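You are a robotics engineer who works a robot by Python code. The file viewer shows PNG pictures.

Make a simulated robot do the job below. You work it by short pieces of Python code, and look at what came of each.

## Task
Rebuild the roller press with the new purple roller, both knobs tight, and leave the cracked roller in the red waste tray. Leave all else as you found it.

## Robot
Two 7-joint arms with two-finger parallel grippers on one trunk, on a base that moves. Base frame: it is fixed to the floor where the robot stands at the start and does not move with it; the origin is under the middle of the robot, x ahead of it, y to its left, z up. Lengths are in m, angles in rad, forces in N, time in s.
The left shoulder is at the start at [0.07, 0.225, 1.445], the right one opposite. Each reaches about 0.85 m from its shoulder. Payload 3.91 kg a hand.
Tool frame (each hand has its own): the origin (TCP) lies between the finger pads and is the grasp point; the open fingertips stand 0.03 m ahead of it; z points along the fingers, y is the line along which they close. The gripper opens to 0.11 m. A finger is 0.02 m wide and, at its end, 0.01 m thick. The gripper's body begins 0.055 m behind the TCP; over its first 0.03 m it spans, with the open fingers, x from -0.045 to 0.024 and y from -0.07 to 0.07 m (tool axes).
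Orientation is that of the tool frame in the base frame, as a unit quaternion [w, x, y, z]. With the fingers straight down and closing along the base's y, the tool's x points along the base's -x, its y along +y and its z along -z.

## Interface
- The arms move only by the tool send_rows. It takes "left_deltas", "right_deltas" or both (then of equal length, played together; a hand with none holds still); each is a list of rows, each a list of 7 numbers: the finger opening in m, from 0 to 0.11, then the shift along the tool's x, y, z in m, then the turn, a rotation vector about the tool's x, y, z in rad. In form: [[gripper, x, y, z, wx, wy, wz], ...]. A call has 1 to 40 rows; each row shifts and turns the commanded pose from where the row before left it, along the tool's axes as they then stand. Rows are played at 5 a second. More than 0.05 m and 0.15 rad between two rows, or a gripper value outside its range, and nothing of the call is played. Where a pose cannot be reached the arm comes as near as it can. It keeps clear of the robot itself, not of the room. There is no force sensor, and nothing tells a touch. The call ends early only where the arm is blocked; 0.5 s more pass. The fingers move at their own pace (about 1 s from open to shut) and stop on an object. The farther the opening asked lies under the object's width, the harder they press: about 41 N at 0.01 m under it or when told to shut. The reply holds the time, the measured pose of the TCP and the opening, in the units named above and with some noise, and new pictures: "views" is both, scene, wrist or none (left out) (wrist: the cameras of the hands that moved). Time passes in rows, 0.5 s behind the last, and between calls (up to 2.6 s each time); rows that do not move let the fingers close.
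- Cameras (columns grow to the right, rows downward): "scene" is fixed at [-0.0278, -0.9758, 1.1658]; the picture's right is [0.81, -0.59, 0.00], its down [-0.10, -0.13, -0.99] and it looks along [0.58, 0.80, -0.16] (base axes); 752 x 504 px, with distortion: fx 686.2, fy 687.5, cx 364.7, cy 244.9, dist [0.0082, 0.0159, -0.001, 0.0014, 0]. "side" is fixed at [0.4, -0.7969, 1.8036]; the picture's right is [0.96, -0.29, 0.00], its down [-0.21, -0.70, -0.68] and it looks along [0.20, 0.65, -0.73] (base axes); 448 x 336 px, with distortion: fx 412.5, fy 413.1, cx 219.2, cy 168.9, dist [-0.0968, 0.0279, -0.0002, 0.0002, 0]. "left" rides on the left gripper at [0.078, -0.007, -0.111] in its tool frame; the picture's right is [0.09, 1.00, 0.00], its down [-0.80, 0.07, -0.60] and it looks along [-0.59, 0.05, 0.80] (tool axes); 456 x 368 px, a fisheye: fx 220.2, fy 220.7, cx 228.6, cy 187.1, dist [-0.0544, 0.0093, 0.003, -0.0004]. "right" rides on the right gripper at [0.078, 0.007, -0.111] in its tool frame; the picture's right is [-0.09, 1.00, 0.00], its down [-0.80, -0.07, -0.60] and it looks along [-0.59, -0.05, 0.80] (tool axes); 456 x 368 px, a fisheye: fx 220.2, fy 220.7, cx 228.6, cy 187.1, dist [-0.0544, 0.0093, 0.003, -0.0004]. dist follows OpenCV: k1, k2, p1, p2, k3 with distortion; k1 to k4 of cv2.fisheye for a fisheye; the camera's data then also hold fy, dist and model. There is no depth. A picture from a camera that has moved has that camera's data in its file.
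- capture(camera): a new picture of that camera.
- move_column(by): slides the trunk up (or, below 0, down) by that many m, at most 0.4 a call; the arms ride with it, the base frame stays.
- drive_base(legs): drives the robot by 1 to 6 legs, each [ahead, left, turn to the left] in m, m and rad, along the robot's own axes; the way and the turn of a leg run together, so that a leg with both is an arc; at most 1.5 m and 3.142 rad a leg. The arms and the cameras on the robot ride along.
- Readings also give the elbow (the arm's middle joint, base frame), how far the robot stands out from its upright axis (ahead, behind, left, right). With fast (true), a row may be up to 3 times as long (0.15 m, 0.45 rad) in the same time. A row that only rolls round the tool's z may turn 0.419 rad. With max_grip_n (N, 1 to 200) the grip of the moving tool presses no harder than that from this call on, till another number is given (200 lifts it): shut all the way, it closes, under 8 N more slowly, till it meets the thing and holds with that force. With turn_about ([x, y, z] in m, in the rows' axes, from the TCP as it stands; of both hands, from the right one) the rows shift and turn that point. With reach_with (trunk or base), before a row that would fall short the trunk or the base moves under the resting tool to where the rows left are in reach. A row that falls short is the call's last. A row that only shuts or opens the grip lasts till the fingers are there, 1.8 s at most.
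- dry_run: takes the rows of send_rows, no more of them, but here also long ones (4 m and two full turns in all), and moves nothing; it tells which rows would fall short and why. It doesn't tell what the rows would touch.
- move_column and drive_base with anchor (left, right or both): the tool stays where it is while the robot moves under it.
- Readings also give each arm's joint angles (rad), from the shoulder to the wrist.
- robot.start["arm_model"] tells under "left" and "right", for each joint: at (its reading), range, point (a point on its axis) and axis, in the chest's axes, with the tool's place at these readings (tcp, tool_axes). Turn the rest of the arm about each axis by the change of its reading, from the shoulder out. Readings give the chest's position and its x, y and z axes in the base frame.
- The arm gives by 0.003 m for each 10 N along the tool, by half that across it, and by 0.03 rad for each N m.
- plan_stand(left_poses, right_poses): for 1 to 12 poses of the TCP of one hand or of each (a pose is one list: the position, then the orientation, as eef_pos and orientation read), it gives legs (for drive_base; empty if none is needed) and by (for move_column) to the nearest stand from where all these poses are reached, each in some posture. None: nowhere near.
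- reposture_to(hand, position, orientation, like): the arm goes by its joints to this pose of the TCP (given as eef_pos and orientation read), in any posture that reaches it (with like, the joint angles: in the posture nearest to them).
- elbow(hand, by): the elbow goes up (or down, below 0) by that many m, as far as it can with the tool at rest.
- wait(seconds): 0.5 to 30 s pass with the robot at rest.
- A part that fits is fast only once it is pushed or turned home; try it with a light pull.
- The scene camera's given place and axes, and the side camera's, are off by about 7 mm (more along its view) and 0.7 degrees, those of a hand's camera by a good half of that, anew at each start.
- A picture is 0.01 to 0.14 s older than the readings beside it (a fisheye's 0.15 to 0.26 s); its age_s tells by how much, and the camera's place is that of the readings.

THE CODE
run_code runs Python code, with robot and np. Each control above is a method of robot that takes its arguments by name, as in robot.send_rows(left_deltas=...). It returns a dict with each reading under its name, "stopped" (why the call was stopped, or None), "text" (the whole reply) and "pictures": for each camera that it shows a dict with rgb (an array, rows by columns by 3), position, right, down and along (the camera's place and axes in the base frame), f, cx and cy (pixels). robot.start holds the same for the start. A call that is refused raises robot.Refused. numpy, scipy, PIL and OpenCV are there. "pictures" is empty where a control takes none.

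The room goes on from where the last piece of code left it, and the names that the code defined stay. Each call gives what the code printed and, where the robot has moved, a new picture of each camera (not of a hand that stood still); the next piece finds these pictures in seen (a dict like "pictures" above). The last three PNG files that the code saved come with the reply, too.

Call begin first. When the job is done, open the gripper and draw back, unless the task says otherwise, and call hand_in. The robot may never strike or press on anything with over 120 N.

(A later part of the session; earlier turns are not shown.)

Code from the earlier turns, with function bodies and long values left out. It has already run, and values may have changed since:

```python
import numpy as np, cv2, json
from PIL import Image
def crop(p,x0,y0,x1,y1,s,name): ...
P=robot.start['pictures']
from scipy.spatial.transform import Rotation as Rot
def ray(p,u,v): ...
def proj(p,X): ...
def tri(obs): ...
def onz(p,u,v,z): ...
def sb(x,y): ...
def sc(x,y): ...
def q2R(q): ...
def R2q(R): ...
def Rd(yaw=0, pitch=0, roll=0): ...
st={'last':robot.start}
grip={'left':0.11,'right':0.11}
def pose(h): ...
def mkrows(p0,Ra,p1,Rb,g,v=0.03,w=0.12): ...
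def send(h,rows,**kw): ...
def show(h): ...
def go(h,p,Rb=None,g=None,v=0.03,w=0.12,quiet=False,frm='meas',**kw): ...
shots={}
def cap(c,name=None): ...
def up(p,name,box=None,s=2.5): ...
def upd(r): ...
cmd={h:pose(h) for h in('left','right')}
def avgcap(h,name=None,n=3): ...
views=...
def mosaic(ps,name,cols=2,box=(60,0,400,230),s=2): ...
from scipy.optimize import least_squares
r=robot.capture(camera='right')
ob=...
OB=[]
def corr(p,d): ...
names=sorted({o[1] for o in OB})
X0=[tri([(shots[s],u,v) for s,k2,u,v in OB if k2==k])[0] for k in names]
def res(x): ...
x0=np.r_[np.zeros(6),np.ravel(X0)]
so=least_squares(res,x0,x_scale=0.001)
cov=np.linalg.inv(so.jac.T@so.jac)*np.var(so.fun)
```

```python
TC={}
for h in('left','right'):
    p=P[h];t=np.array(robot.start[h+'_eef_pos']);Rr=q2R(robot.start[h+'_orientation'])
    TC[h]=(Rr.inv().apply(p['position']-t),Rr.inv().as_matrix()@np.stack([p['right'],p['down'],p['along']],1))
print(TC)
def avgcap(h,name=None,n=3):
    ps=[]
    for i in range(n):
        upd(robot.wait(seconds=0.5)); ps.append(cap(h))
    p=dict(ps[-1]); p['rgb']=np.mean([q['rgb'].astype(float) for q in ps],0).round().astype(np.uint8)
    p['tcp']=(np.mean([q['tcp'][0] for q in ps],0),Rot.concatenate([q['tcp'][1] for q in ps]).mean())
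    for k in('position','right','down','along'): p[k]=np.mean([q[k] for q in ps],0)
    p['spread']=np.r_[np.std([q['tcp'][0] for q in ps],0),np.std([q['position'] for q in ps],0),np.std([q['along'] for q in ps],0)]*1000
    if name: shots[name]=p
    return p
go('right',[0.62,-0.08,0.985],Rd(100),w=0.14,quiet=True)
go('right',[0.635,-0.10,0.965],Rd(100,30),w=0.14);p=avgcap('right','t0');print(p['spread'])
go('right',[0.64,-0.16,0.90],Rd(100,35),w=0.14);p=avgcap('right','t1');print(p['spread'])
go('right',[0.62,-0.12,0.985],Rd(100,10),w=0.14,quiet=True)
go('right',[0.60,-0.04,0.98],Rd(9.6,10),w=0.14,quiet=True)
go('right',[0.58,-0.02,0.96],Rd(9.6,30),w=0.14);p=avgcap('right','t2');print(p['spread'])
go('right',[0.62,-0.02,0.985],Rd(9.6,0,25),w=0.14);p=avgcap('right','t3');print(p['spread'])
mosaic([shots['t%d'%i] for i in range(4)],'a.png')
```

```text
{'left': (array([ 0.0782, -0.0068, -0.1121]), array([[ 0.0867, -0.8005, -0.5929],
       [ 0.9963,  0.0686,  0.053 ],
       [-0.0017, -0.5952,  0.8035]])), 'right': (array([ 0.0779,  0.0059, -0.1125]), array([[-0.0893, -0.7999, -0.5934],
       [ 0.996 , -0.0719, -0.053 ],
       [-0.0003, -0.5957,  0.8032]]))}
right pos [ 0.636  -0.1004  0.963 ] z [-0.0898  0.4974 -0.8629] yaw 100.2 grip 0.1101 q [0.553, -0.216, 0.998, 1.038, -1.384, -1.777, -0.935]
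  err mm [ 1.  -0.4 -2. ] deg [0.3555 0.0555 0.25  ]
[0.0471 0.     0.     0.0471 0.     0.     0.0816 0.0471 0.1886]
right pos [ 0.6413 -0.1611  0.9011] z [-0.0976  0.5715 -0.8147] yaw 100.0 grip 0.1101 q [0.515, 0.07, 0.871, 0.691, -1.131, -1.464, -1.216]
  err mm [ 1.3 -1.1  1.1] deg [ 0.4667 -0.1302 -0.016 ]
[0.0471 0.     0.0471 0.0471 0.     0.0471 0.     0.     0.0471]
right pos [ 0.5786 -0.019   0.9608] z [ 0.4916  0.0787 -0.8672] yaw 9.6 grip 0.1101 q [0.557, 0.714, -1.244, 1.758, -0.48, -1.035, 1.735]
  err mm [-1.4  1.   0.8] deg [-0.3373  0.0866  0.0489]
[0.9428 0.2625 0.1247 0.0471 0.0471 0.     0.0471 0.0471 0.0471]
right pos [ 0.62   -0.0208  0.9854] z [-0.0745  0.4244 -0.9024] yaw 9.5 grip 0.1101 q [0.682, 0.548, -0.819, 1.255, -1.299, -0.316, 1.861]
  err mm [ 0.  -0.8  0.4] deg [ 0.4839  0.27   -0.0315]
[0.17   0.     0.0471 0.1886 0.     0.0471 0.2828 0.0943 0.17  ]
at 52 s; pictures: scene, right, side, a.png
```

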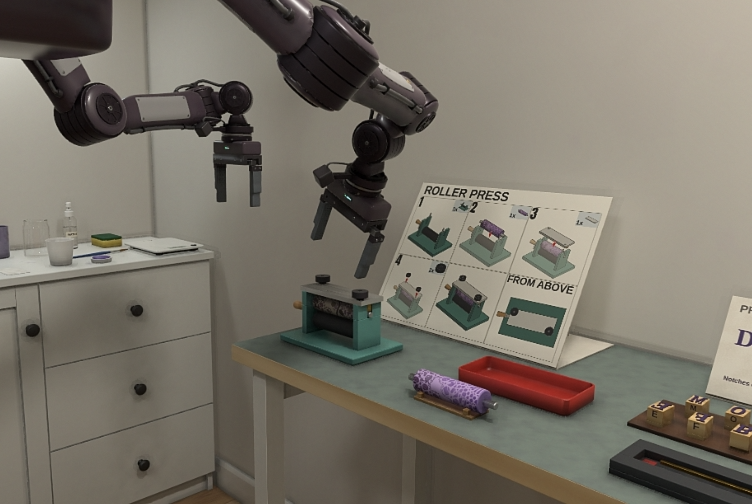

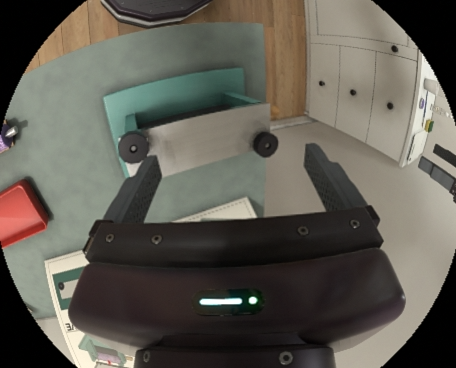

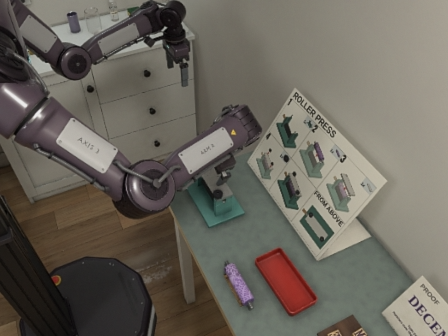

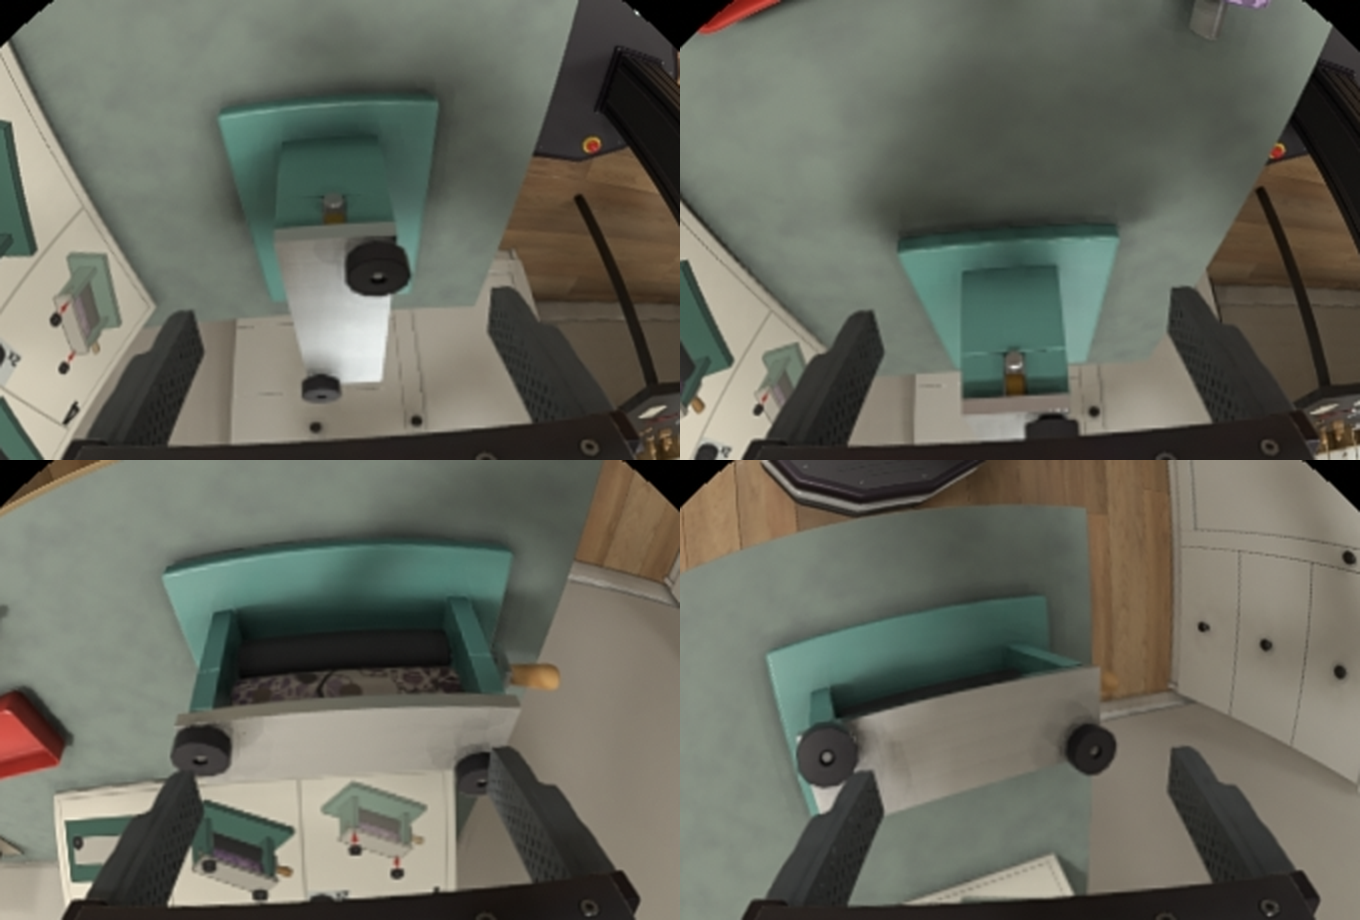

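```python
mosaic([shots['t0'],shots['t1']],'a.png',box=(150,30,300,230),s=5)
mosaic([shots['t2'],shots['t3']],'b.png',cols=1,box=(90,30,350,190),s=4)
```

```text
at 52 s; pictures: a.png, b.png
```

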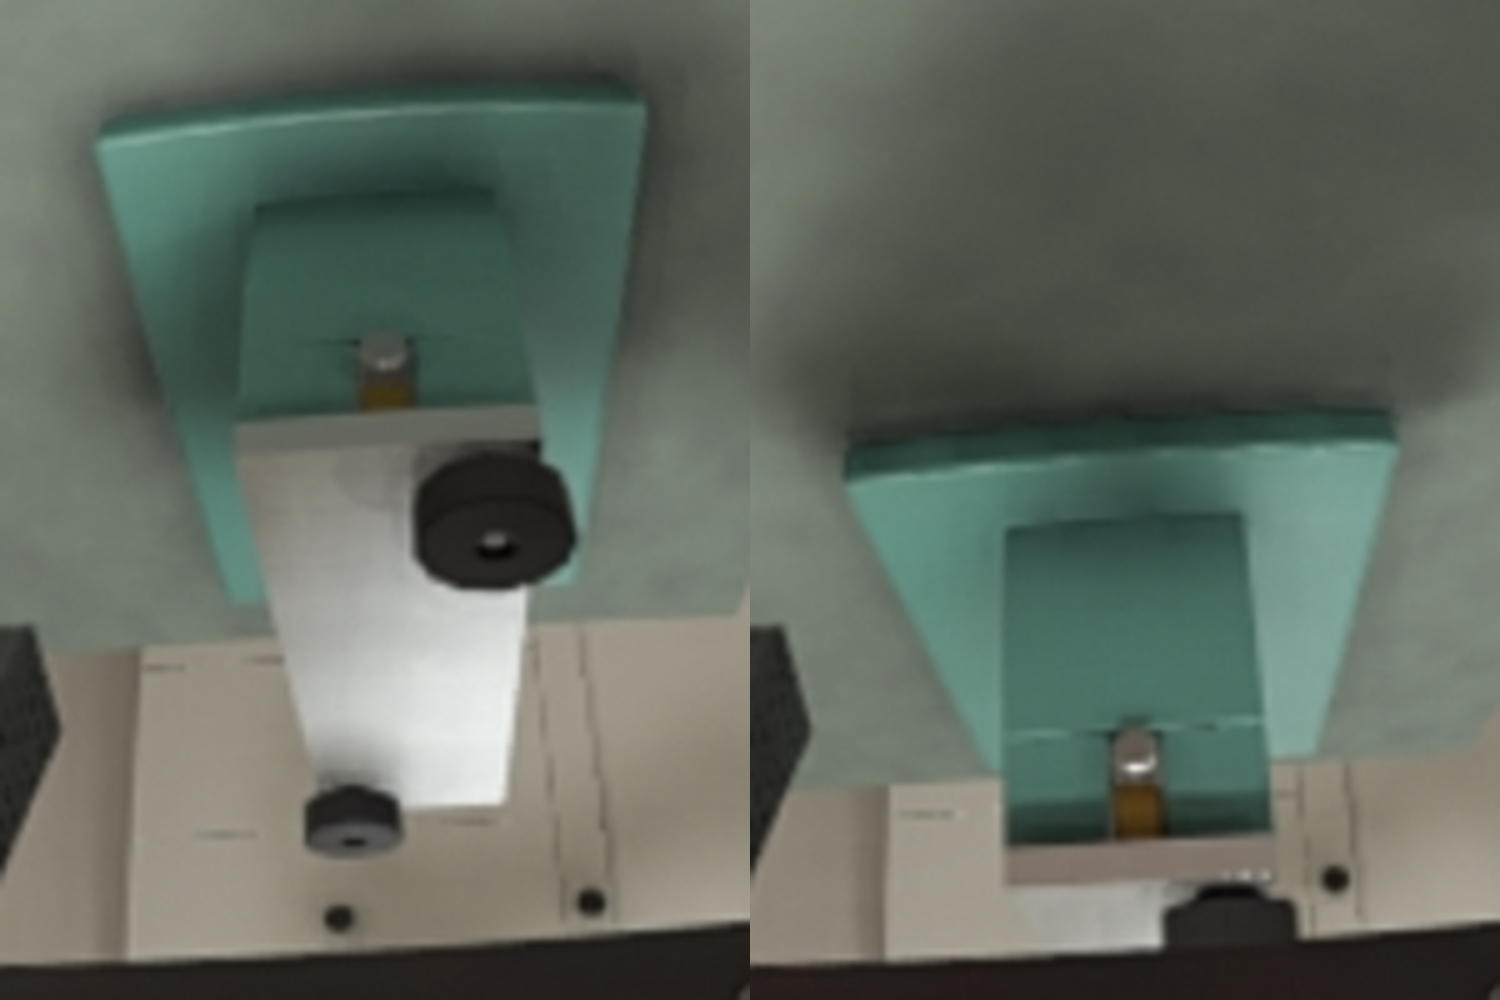

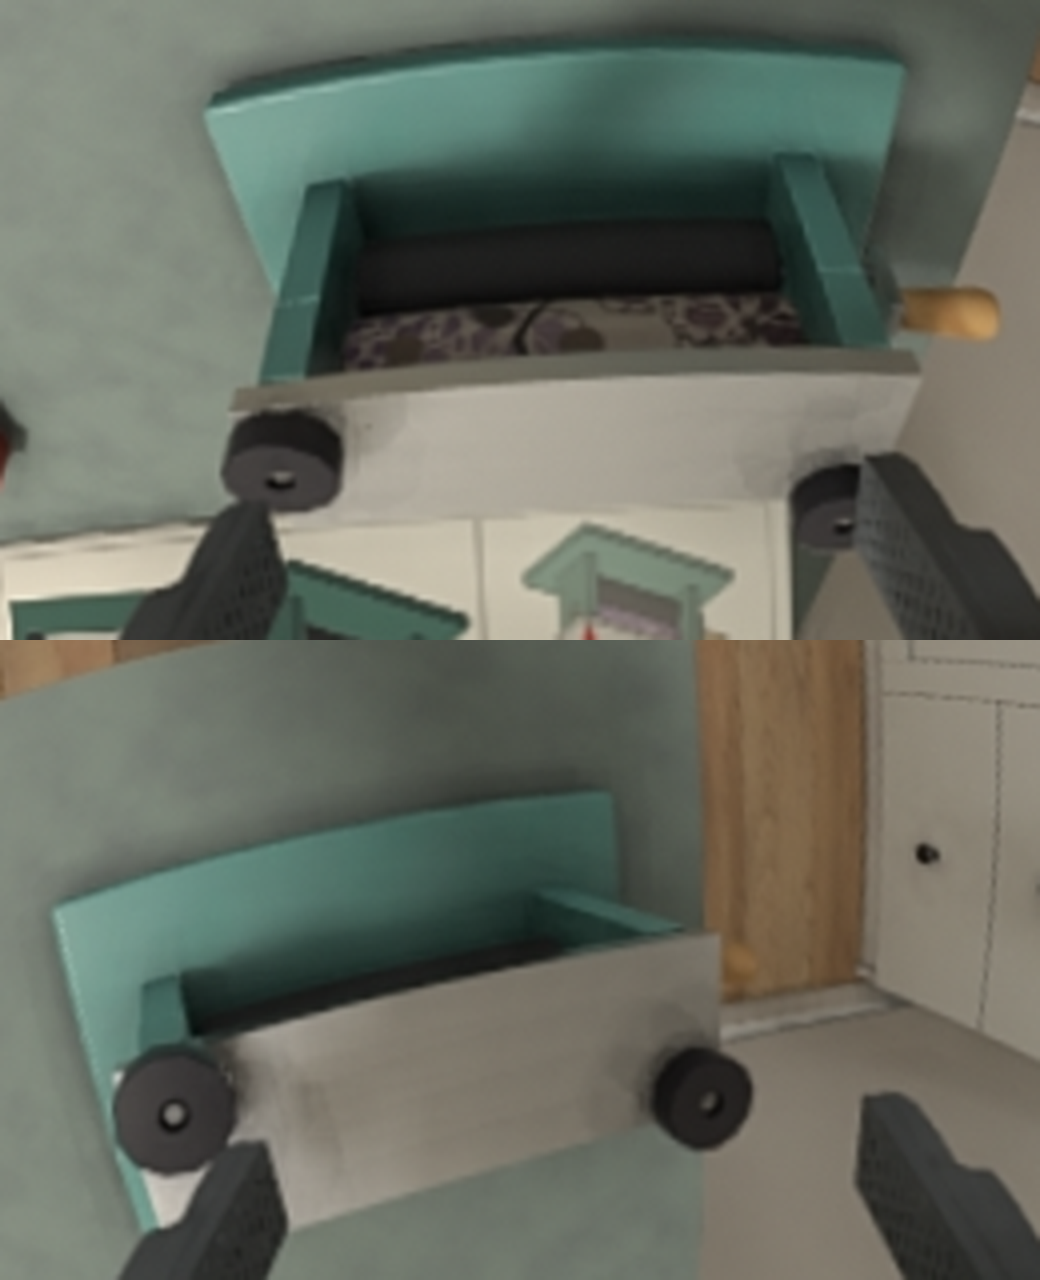

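```python
def addob(s,d,org,sc_,off=(0,0)):
    for k,(x,y) in d.items(): OB.append((s,k,org[0]+(x-off[0])/sc_-.5,org[1]+(y-off[1])/sc_-.5))
addob('t0',dict(B4=(97,143),B1=(645,100),B3=(232,603),B2=(577,583),T1=(238,455),T2=(505,803),T1b=(237,425),T4=(543,437),T4b=(539,405),kAt=(495,545),kBt=(355,838),ax=(384,352)),(150,30),5)
addob('t1',dict(B4=(846,481),B1=(1397,442),B2=(1315,752),T1=(1007,885),T1b=(1007,848),T4=(1274,873),T4b=(1273,833),ax=(1136,755)),(150,30),5,(750,0))
addob('t2',dict(B1=(206,113),B2=(906,66),T2=(921,373),T4=(230,413),T4b=(236,390),kAt=(280,481),kBt=(845,525)),(90,30),4)
addob('t3',dict(B1=(54,912),B2=(611,793),T2=(720,934),T4=(113,1073),kA=(174,1113),kB=(709,1101),kAt=(173,1116)),(90,30),4,(0,640))
names=sorted({o[1] for o in OB})
X0=[tri([(shots[s],u,v) for s,k2,u,v in OB if k2==k])[0] for k in names]
x0=np.r_[np.zeros(6),np.ravel(X0)];print('before',np.std(res(x0)))
so=least_squares(res,x0,x_scale=0.001);print('after',np.std(so.fun),so.x[:6])
cov=np.linalg.inv(so.jac.T@so.jac)*np.var(so.fun);print(np.sqrt(np.diag(cov))[:9])
PT=dict(zip(names,so.x[6:].reshape(-1,3)))
for k in PT:print(k,PT[k])
for s in sorted({o[0] for o in OB}): print(s,np.array([so.fun[2*i:2*i+2] for i,o in enumerate(OB) if o[0]==s]).mean(0))
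CAL={'right':so.x[:6].copy()}
for s in sorted({o[0] for o in OB}):
    p=shots[s];t,Rr=p['tcp'];print(s,Rr.inv().apply(p['position']-t),Rr.inv().apply(p['along']))
```

```text
before 0.9606833622549273
after 0.5336815170751424 [-0.0003  0.0007  0.0013  0.0055 -0.0071  0.0023]
[0.0004 0.0005 0.0006 0.0019 0.0018 0.0015 0.0003 0.0003 0.0005]
B1 [ 0.5801 -0.1099  0.813 ]
B2 [0.5538 0.075  0.813 ]
B3 [0.6694 0.0904 0.8144]
B4 [ 0.6953 -0.0932  0.8131]
T1 [ 0.6609 -0.0823  0.8992]
T1b [ 0.6607 -0.0792  0.8897]
T2 [0.5887 0.0634 0.8986]
T4 [ 0.61   -0.0889  0.8986]
T4b [ 0.6099 -0.0885  0.8911]
ax [ 0.6346 -0.0803  0.8712]
kA [ 0.6174 -0.0764  0.9115]
kAt [ 0.6172 -0.0763  0.9127]
kB [0.6324 0.0576 0.9116]
kBt [0.6321 0.0582 0.9125]
c0 [0.4816 0.5584]
c1 [-0.1563 -0.3402]
c2 [-0.6857 -0.6281]
c3 [-0.0817 -0.0405]
c4 [0.6066 0.3677]
c5 [ 0.2965 -0.2831]
c6 [-0.4413  0.2925]
c7 [ 0.8068 -0.2351]
t0 [-0.1641 -0.2474]
t1 [-0.2319  0.3852]
t2 [-0.5707 -0.1034]
t3 [0.2602 0.3448]
c0 [ 0.0785  0.0062 -0.1113] [-0.5925 -0.0487  0.8041]
c1 [ 0.078   0.0084 -0.1139] [-0.5929 -0.0521  0.8036]
c2 [ 0.0781  0.0071 -0.1126] [-0.5922 -0.0484  0.8044]
c3 [ 0.0774  0.0088 -0.1119] [-0.592  -0.0505  0.8043]
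c4 [ 0.0785  0.0061 -0.1123] [-0.5912 -0.0537  0.8048]
c5 [ 0.0785  0.0061 -0.1119] [-0.5925 -0.0533  0.8039]
c6 [ 0.08    0.0065 -0.1123] [-0.5905 -0.0527  0.8054]
c7 [ 0.0795  0.0062 -0.111 ] [-0.5936 -0.054   0.8029]
t0 [ 0.0775  0.0056 -0.1125] [-0.5931 -0.0519  0.8035]
t1 [ 0.0766  0.0078 -0.1119] [-0.5905 -0.0526  0.8053]
t2 [ 0.0777  0.0074 -0.1115] [-0.5914 -0.0517  0.8046]
t3 [ 0.0785  0.0082 -0.1119] [-0.5925 -0.0529  0.8039]
at 52 s; pictures: none, as the robot has not moved
```

```python
ss=sorted({o[0] for o in OB})
def camM(p):
    U,_,Vt=np.linalg.svd(np.stack([p['right'],p['down'],p['along']],1));return U@Vt
mt=np.mean([shots[s]['tcp'][1].inv().apply(shots[s]['position']-shots[s]['tcp'][0]) for s in ss],0)
mR=Rot.concatenate([shots[s]['tcp'][1].inv()*Rot.from_matrix(camM(shots[s])) for s in ss]).mean()
print(mt,mR.as_matrix())
sv={s:shots[s] for s in ss}
for s in ss:
    q=dict(shots[s]);t,Rr=q['tcp'];q['position']=t+Rr.apply(mt);q['right'],q['down'],q['along']=(Rr*mR).as_matrix().T;shots[s]=q
so2=least_squares(res,x0,x_scale=0.001);print('tcp-based',np.std(so2.fun))
shots.update(sv)
MT={'right':(mt,mR)}
def tcpcam(p,h='right'):
    Rr=Rot.from_matrix(camM(p))*MT[h][1].inv();return p['position']-Rr.apply(MT[h][0]),Rr
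go('right',[0.62,-0.05,0.98],Rd(9.6))
for i in range(8):
    sg=1 if i%2==0 else -1
    r=send('right',[[0.11,0,sg*0.01,0,0,0,0]],views='wrist')
    a=pose('right')[0];c=tcpcam(r['pictures']['right'])[0]
    upd(robot.wait(seconds=1));p=cap('right')
    print(i,a,c,'|',pose('right')[0],tcpcam(p)[0],np.degrees((tcpcam(p)[1]*Rd(9.6).inv()).as_rotvec()))
```

```text
[ 0.0782  0.007  -0.1121] [[-0.0889 -0.801  -0.5921]
 [ 0.996  -0.0722 -0.0519]
 [-0.0012 -0.5943  0.8042]]
tcp-based 0.6519220050366177
right pos [ 0.6191 -0.0495  0.9791] z [-0.0018 -0.0022 -1.    ] yaw 9.5 grip 0.1101 q [0.939, 0.504, -1.22, 1.262, -1.396, -0.52, 2.185]
  err mm [-0.9  0.5 -0.9] deg [-0.1237  0.1046 -0.0822]
0 [ 0.6176 -0.0385  0.9788] [ 0.6179 -0.0387  0.9791] | [ 0.6174 -0.0386  0.979 ] [ 0.6178 -0.0387  0.9792] [-0.0706  0.0667  0.0322]
1 [ 0.6196 -0.0489  0.9796] [ 0.6201 -0.0492  0.9787] | [ 0.6193 -0.0486  0.9794] [ 0.6197 -0.0489  0.9784] [-0.0328  0.1297  0.0435]
2 [ 0.6169 -0.0383  0.979 ] [ 0.6184 -0.0391  0.9793] | [ 0.6167 -0.0388  0.9791] [ 0.6182 -0.0395  0.9795] [-0.0078  0.2398  0.0419]
3 [ 0.6189 -0.0492  0.9782] [ 0.6201 -0.05    0.9791] | [ 0.6193 -0.0489  0.9788] [ 0.6206 -0.0488  0.9791] [-0.1418  0.1006  0.0245]
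4 [ 0.6177 -0.039   0.9799] [ 0.6187 -0.0388  0.9799] | [ 0.6176 -0.0392  0.9798] [ 0.6185 -0.039   0.9798] [-0.0978  0.0824  0.0729]
5 [ 0.6194 -0.0494  0.9805] [ 0.6199 -0.0486  0.9812] | [ 0.6195 -0.0489  0.9805] [ 0.6199 -0.0482  0.9797] [-0.1075  0.1354  0.0696]
6 [ 0.6177 -0.0379  0.9801] [ 0.618  -0.038   0.9795] | [ 0.6174 -0.0384  0.9799] [ 0.6181 -0.0382  0.9795] [0.0527 0.1549 0.1296]
7 [ 0.6183 -0.0492  0.9807] [ 0.6199 -0.0496  0.9796] | [ 0.6184 -0.048   0.9795] [ 0.6201 -0.0484  0.9797] [-0.0671  0.1312  0.0927]
at 66 s; pictures: scene, right, side
```

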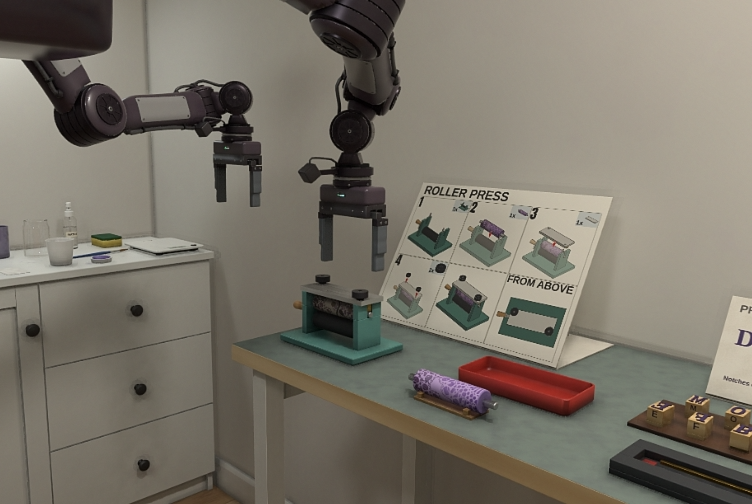

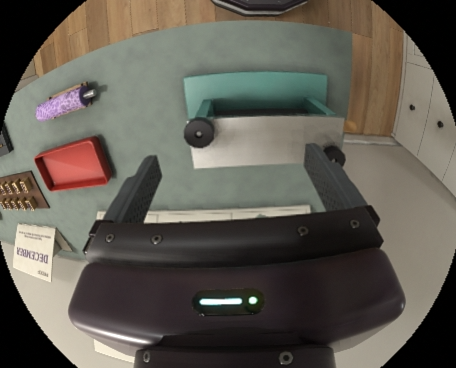

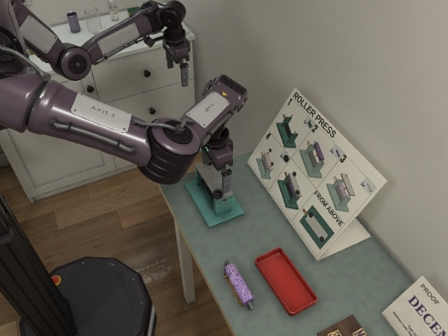

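```python
PR=dict(c=np.array([0.6247,-0.0093]),yaw=8.15)
def pw(u,v,z,pr=None):
    pr=pr or PR;a=np.radians(pr['yaw'])
    u,v,z=np.broadcast_arrays(u,v,z)
    return np.stack([pr['c'][0]+u*np.cos(a)-v*np.sin(a),pr['c'][1]+u*np.sin(a)+v*np.cos(a),z],-1).astype(float)
def wp(X,pr=None):
    pr=pr or PR;a=np.radians(pr['yaw']);X=np.array(X,float);d=X[...,:2]-pr['c']
    return np.stack([d[...,0]*np.cos(a)+d[...,1]*np.sin(a),-d[...,0]*np.sin(a)+d[...,1]*np.cos(a),X[...,2]],-1)
for k in PT: print(k,wp(PT[k]))
KU,KV=0.0169,0.0654
def cc(p): return corr(p,CAL[p['cam']]) if p.get('cam') in CAL else p
def overlay(p,lines,name,box=(130,60,330,230),s=5,ret=False):
    q=cc(p)
    im=np.array(Image.fromarray(p['rgb'][box[1]:box[3],box[0]:box[2]]).resize((int((box[2]-box[0])*s),int((box[3]-box[1])*s)),Image.LANCZOS))
    for ln in lines:
        uv=(proj(q,ln)+.5-np.array(box[:2]))*s
        for a in uv: cv2.circle(im,(int(round(a[0])),int(round(a[1]))),1,(255,255,0),-1)
    if ret: return im
    Image.fromarray(im).save(name)
def seg(a,b,n=12): return np.linspace(np.array(a,float),np.array(b,float),n)
def rect(hu,hv,z,n=14,u0=0,v0=0,pr=None):
    c=[pw(u0+a*hu,v0+b*hv,z,pr) for a,b in((-1,-1),(1,-1),(1,1),(-1,1),(-1,-1))]
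    return np.vstack([seg(c[i],c[i+1],n) for i in range(4)])
def circ(c,r,n=24):
    t=np.linspace(0,2*np.pi,n,endpoint=False);return np.array(c)+r*np.stack([np.cos(t),np.sin(t),0*t],1)
def fingers(p,g):
    t,Rr=tcpcam(p,p['cam']);o=[]
    for s in(-1,1):
        o+=[t+Rr.apply(seg([-.01,s*g/2,.03],[.01,s*g/2,.03],6)),t+Rr.apply(seg([.01,s*g/2,.03],[.01,s*g/2,0],8)),t+Rr.apply(seg([-.01,s*g/2,.03],[-.01,s*g/2,0],8)),t+Rr.apply(seg([.01,s*g/2,.03],[.01,s*(g/2+.01),.03],4))]
    return o
r=upd(robot.elbow(hand='right',by=-0.05));show('right')
kA=pw(-KU,-KV,0.9127)
go('right',[kA[0],kA[1],0.955],Rd(8.15),g=0.05)
p=avgcap('right','h0',2)
overlay(p,[rect(.026,.077,.8987),rect(.058,.093,.813),circ(kA,.013),circ(pw(KU,KV,.9127),.013)]+fingers(p,0.05),'a.png',box=(160,60,400,230))
print(robot.dry_run(right_deltas=[[0.05,0,0,0.024,0,0,0]]+[[0.05,0,0,0,0,0,0.2]]*20)['text'])
print(robot.dry_run(right_deltas=[[0.05,0,0,0.024,0,0,0]]+[[0.05,0,0,0,0,0,-0.2]]*30)['text'])
```

```text
B1 [-0.0584 -0.0933  0.813 ]
B2 [-0.0582  0.0935  0.813 ]
B3 [0.0583 0.0924 0.8144]
B4 [ 0.058  -0.0931  0.8131]
T1 [ 0.0255 -0.0774  0.8992]
T1b [ 0.0258 -0.0743  0.8897]
T2 [-0.0253  0.077   0.8986]
T4 [-0.0259 -0.0767  0.8986]
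T4b [-0.0259 -0.0763  0.8911]
ax [-0.0003 -0.0717  0.8712]
kA [-0.0168 -0.0654  0.9115]
kAt [-0.0169 -0.0653  0.9127]
kB [0.0171 0.0651 0.9116]
kBt [0.0169 0.0658 0.9125]
right pos [ 0.6196 -0.0488  0.9794] z [-0.0042  0.0017 -1.    ] yaw 9.6 grip 0.1101 q [0.869, 0.483, -1.098, 1.248, -1.443, -0.602, 2.147]
right pos [ 0.6189 -0.0774  0.955 ] z [ 0.0066 -0.0075 -0.9999] yaw 8.3 grip 0.05 q [0.852, 0.55, -1.159, 1.253, -1.34, -0.569, 2.101]
  err mm [ 1.6579 -0.9647  0.    ] deg [-0.4329 -0.3756  0.1111]
right hand would fall short: row 21 (row 21: the arm would meet the robot's body; short by 0.0 m and 0.087 rad; another posture of the arm reaches the last pose; with reach_with the robot looks for a place from which the rows are in reach)
right hand would fall short: row 31 (row 31: joint 3, 7 at its end (1 is at the shoulder); short by 0.002 m and 0.227 rad; another posture of the arm reaches the last pose; with reach_with the robot looks for a place from which the rows are in reach)
at 69 s; pictures: scene, right, side, a.png
```

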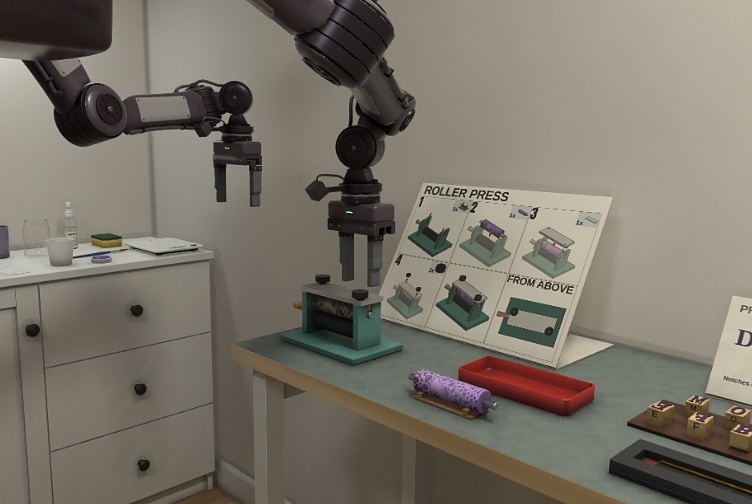

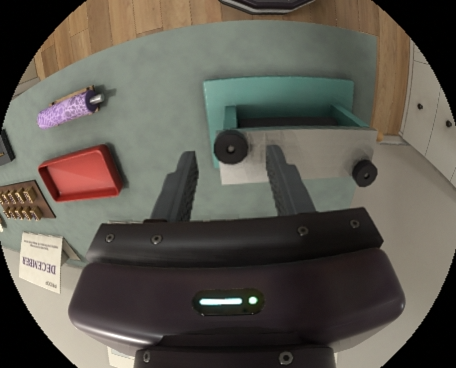

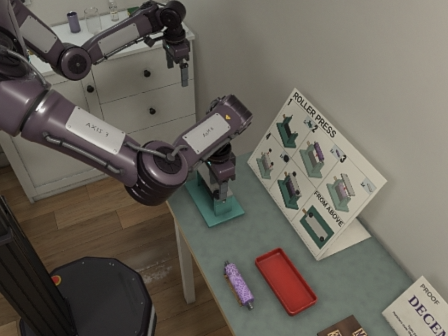

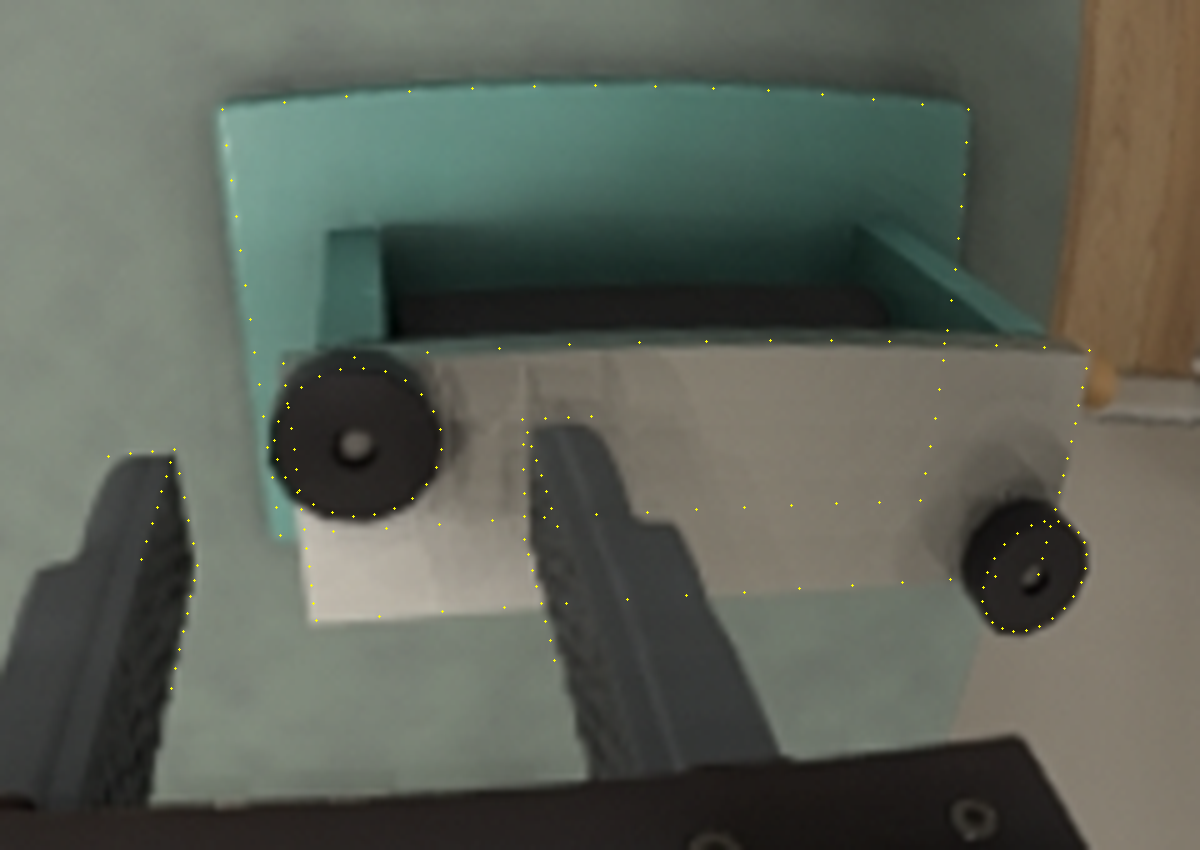

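```python
from scipy.ndimage import map_coordinates,gaussian_filter
from scipy.spatial import ConvexHull
KR,KH=0.0134,0.0105
def hulld(poly,pts):
    H=ConvexHull(poly);return (pts@H.equations[:,:2].T+H.equations[:,2]).max(1)
def knobsil(q,c,r=None,h=None):
    r=r or KR;h=h or KH
    return proj(q,np.vstack([circ(c,r,48),circ(np.array(c)-[0,0,h],r,48)]))
def knobedges(p,c,rng=4,thr=4):
    q=cc(p);G=gaussian_filter(p['rgb'].astype(float).mean(2),0.5)
    poly=knobsil(q,c);m=poly.mean(0);pts=[]
    for a in np.linspace(0,2*np.pi,72,endpoint=False):
        d=np.array([np.cos(a),np.sin(a)]);ts=np.arange(3,45,0.1)
        t0=ts[np.argmin(abs(hulld(poly,m+ts[:,None]*d)))]
        ts=np.arange(t0-rng,t0+rng,0.1);X=m+ts[:,None]*d
        pr=map_coordinates(G,[X[:,1],X[:,0]],order=3,prefilter=False)
        g=np.gradient(pr,0.1);i=np.argmax(g)
        if g[i]>thr and 5<i<len(ts)-6: pts.append(X[i])
    return np.array(pts)
def fitknob(p,c,free='xy'):
    q=cc(p);c=np.array(c,float)
    for rng in(5,2.5):
        pts=knobedges(p,c,rng)
        if free=='xy':
            s=least_squares(lambda x:hulld(knobsil(q,np.r_[x,c[2]]),pts),c[:2],x_scale=.001,diff_step=1e-4,loss='cauchy',f_scale=.4);c=np.r_[s.x,c[2]]
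        else:
            s=least_squares(lambda x:hulld(knobsil(q,x),pts),c,x_scale=.001,diff_step=1e-4,loss='cauchy',f_scale=.4);c=s.x
    return c,len(pts),round(float(np.median(abs(s.fun))),2),round(float(np.median(s.fun)),2)
# joint fit of knob size
use=['c0','c1','c2','c3','c4','c5','c6','c7','t0','t2','t3','h0']
E={s:knobedges(shots[s],kA,3) for s in use}
def f(x):
    return np.concatenate([hulld(knobsil(cc(shots[s]),kA+np.r_[x[3+2*i:5+2*i],x[2]],x[0],x[1]),E[s]) for i,s in enumerate(use)]+[x[3:]/0.0005])
s=least_squares(f,np.r_[KR,KH,0,np.zeros(2*len(use))],x_scale=.001,loss='cauchy',f_scale=.5);print(s.x[:3],s.x[3:].reshape(-1,2).mean(0)*1000,s.x[3:].reshape(-1,2).std(0)*1000,np.median(abs(s.fun)))
KR,KH=s.x[:2]
def mv(h,p,Rb=None,**kw):
    r=go(h,p,Rb,frm='cmd',**kw);return r
def rel(h,d,**kw): return mv(h,cmd[h][0]+np.array(d,float),**kw)
def knob_off(p,c):
    k=fitknob(p,c);t,Rr=tcpcam(p,p['cam']);zt=Rr.apply([0,0,1]);axis=t+zt*((k[0][2]-.005-t[2])/zt[2])
    return (k[0]-axis)[:2],k
o,k=knob_off(shots['h0'],kA);print(o*1000,k)
# reset my idea of the commanded pose to what is measured
cmd['right']=(tcpcam(shots['h0'])[0],tcpcam(shots['h0'])[1])
mv('right',[kA[0],kA[1],0.940],Rd(8.15),v=0.01)
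p=avgcap('right','h1',2);o,k=knob_off(p,kA);print(o*1000,k,tcpcam(p)[0],tcpcam(p)[1].apply([0,0,1]))
overlay(p,[circ(k[0],KR)]+fingers(p,0.05),'a.png',box=(160,90,310,230),s=6)
```

```text
[0.0136 0.0093 0.0007] [-0.0347  0.0799] [0.4493 0.5265] 0.1966262061206976
[-0.6898  0.2501] (array([ 0.6182, -0.0768,  0.9127]), 72, 0.13, -0.04)
right pos [ 0.6169 -0.0774  0.9391] z [-0.0003  0.004  -1.    ] yaw 7.9 grip 0.05 q [0.829, 0.543, -1.166, 1.218, -1.292, -0.56, 2.063]
  err mm [-0.3421 -0.9647 -0.9   ] deg [ 0.2285  0.0163 -0.2399]
[0.3612 0.1206] (array([ 0.617 , -0.0769,  0.9127]), 69, 0.22, -0.18) [ 0.6166 -0.0771  0.9388] [ 0.0008  0.002  -1.    ]
at 71 s; pictures: scene, right, side, a.png
```

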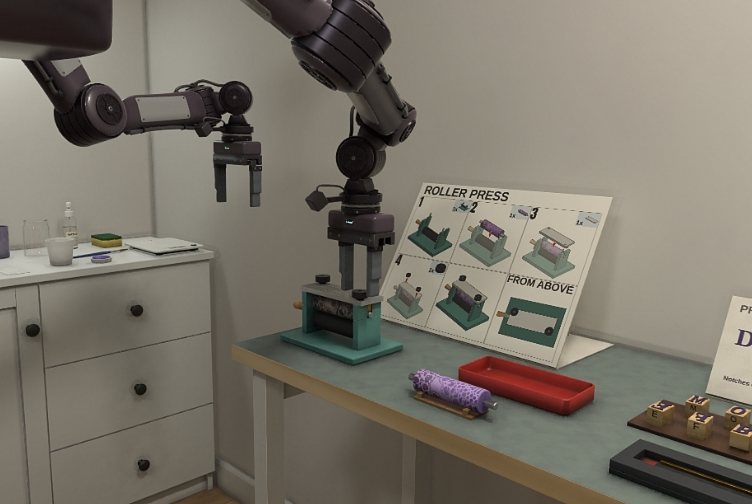

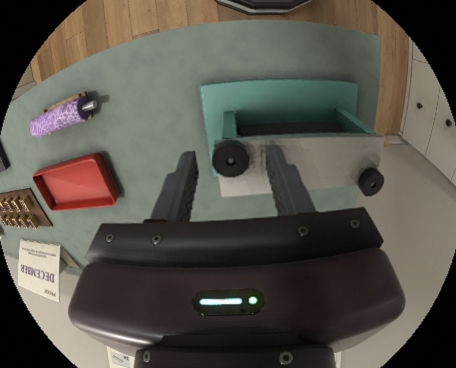

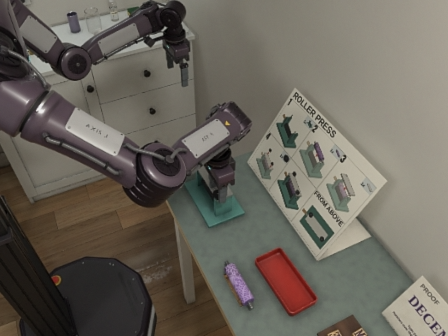

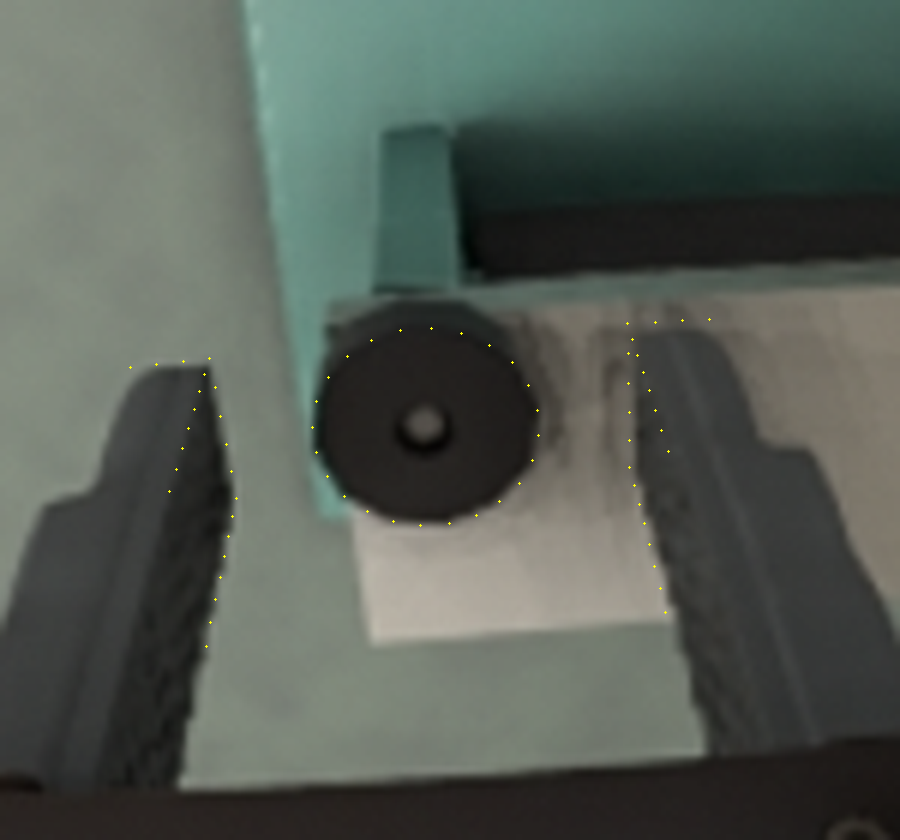

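```python
KZ=0.9134
def avgfix(c,n=3):
    ps=[]
    for i in range(n):
        if i: upd(robot.wait(seconds=0.5))
        ps.append(cap(c))
    p=dict(ps[-1]);p['rgb']=np.mean([q['rgb'].astype(float) for q in ps],0).round().astype(np.uint8);return p
REF=avgfix('scene');REFD=avgfix('side')
def gray(p): return cv2.cvtColor(p['rgb'],cv2.COLOR_RGB2GRAY)
def pressmove(p=None,ref=None):
    p=p or cap('scene');ref=ref or REF
    pts=np.array([[282,337],[352,361],[400,346]],np.float32)[:,None]
    o,stt,e=cv2.calcOpticalFlowPyrLK(gray(ref),gray(p),pts,None,winSize=(17,17),maxLevel=1)
    return (o-pts)[:,0].round(2).tolist()
def setgrip(h,g,n=1,**kw):
    grip[h]=g;r=send(h,[[g,0,0,0,0,0,0]]*n,**kw);return r
def turn(h,deg,dz=0,step=0.15,**kw):
    # deg>0: anticlockwise seen from above; dz>0: up
    n=max(1,int(np.ceil(abs(np.radians(deg))/step)))
    r=send(h,[[grip[h],0,0,-dz/n,0,0,-np.radians(deg)/n]]*n,**kw)
    p,Rr=cmd[h];cmd[h]=(p+Rr.apply([0,0,-dz]),Rr*Rot.from_rotvec([0,0,-np.radians(deg)]));return r
rel('right',[0.0003,0.0001,-0.007],v=0.005)
setgrip('right',0.034);setgrip('right',0.0,max_grip_n=45);show('right');print(pressmove())
p=avgcap('right','g0',1)
r=turn('right',20,step=0.07);show('right');print(pressmove())
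p=avgcap('right','g1',1)
mosaic([shots['g0'],shots['g1']],'a.png',box=(160,70,330,220),s=4)
```

```text
right pos [ 0.6158 -0.0769  0.9313] z [ 0.0017  0.0041 -1.    ] yaw 7.9 grip 0.05 q [0.822, 0.534, -1.171, 1.197, -1.267, -0.56, 2.044]
  err mm [-1.7421 -0.5647 -1.7   ] deg [ 0.2367 -0.098  -0.2399]
right pos [ 0.6164 -0.0766  0.9318] z [-0.0001  0.002  -1.    ] yaw 7.7 grip 0.0268 q [0.826, 0.531, -1.173, 1.19, -1.271, -0.56, 2.046]
[[-0.019999999552965164, 0.029999999329447746], [0.019999999552965164, -0.009999999776482582], [-0.07000000029802322, 0.029999999329447746]]
right pos [ 0.6164 -0.0766  0.9318] z [-0.0024  0.0015 -1.    ] yaw 27.7 grip 0.0268 q [0.862, 0.538, -1.237, 1.196, -1.255, -0.52, 1.728]
[[0.019999999552965164, 0.009999999776482582], [0.0, -0.009999999776482582], [-0.009999999776482582, -0.0]]
at 78 s; pictures: scene, right, side, a.png
```

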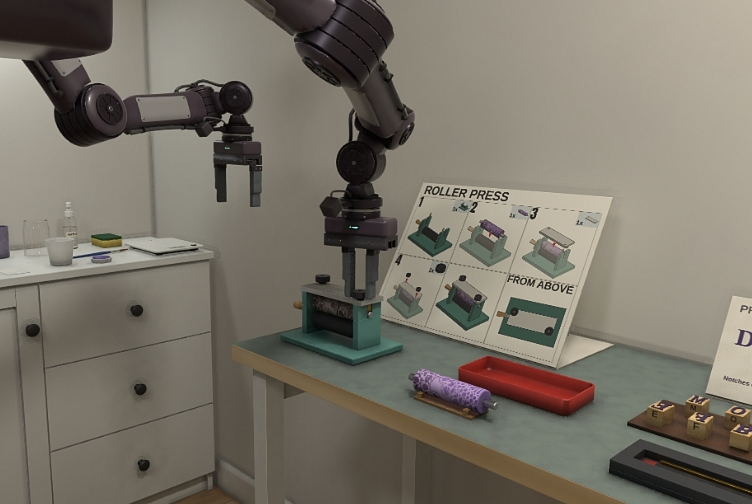

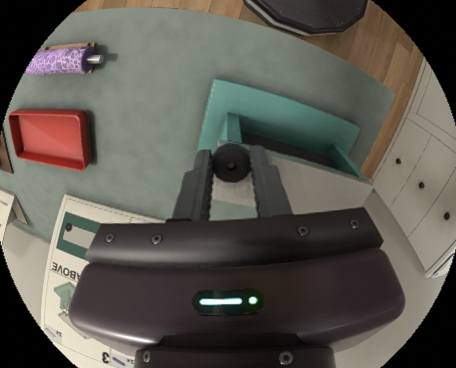

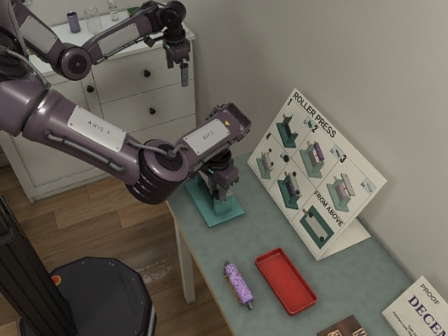

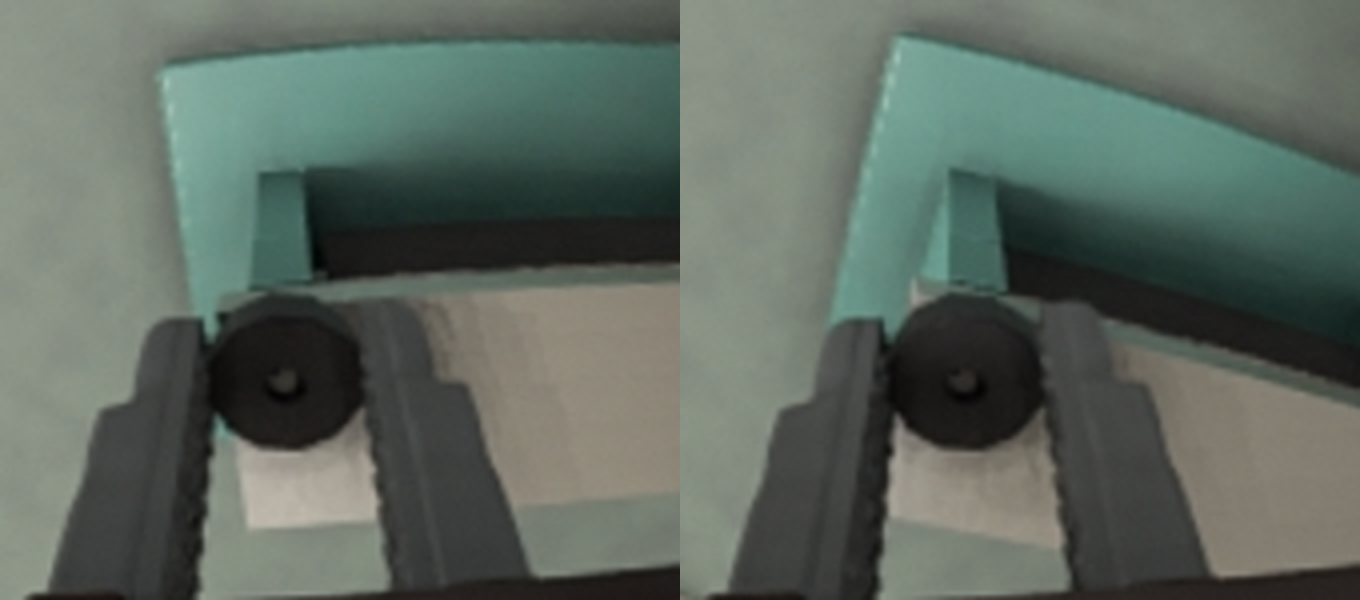

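```python
def pressmove(p=None,ref=None):
    p=p or cap('scene');ref=ref or REF
    pts=np.array([[282,337],[352,361],[400,346]],np.float32)[:,None]
    o,stt,e=cv2.calcOpticalFlowPyrLK(gray(ref),gray(p),pts,None,winSize=(17,17),maxLevel=1)
    return np.round((o-pts)[:,0].astype(float).ravel(),2)
r=turn('right',80,dz=0.0004);show('right');print(pressmove())
r=turn('right',80,dz=0.0004);show('right');print(pressmove())
p=avgcap('right','g2',1)
setgrip('right',0.045)
p=avgcap('right','g3',2);print(fitknob(p,[kA[0],kA[1],KZ]),fitknob(p,[kA[0],kA[1],KZ],'xyz'),tcpcam(p)[0])
s1=avgfix('scene',2)
mosaic([shots['g2'],shots['g3']],'a.png',box=(160,70,330,220),s=4)
mosaic([P['scene'],s1],'b.png',box=(300,265,390,325),s=8)
```

```text
right pos [ 0.6165 -0.0766  0.932 ] z [-0.0016  0.0012 -1.    ] yaw 108.0 grip 0.0268 q [1.035, 0.555, -1.543, 1.232, -1.159, -0.335, 0.457]
[-0.11  0.01 -0.01 -0.01 -0.09  0.04]
right pos [ 0.6164 -0.0765  0.9322] z [-0.0019 -0.0021 -1.    ] yaw -172.2 grip 0.0266 q [1.216, 0.525, -1.864, 1.269, -1.03, -0.164, -0.792]
[ 0.34 -0.05  0.01  0.   -0.07  0.02]
(array([ 0.6176, -0.0771,  0.9134]), 69, 0.2, -0.15) (array([ 0.617 , -0.0771,  0.9124]), 69, 0.15, -0.01) [ 0.6175 -0.076   0.933 ]
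at 86 s; pictures: scene, right, side, a.png, b.png
```

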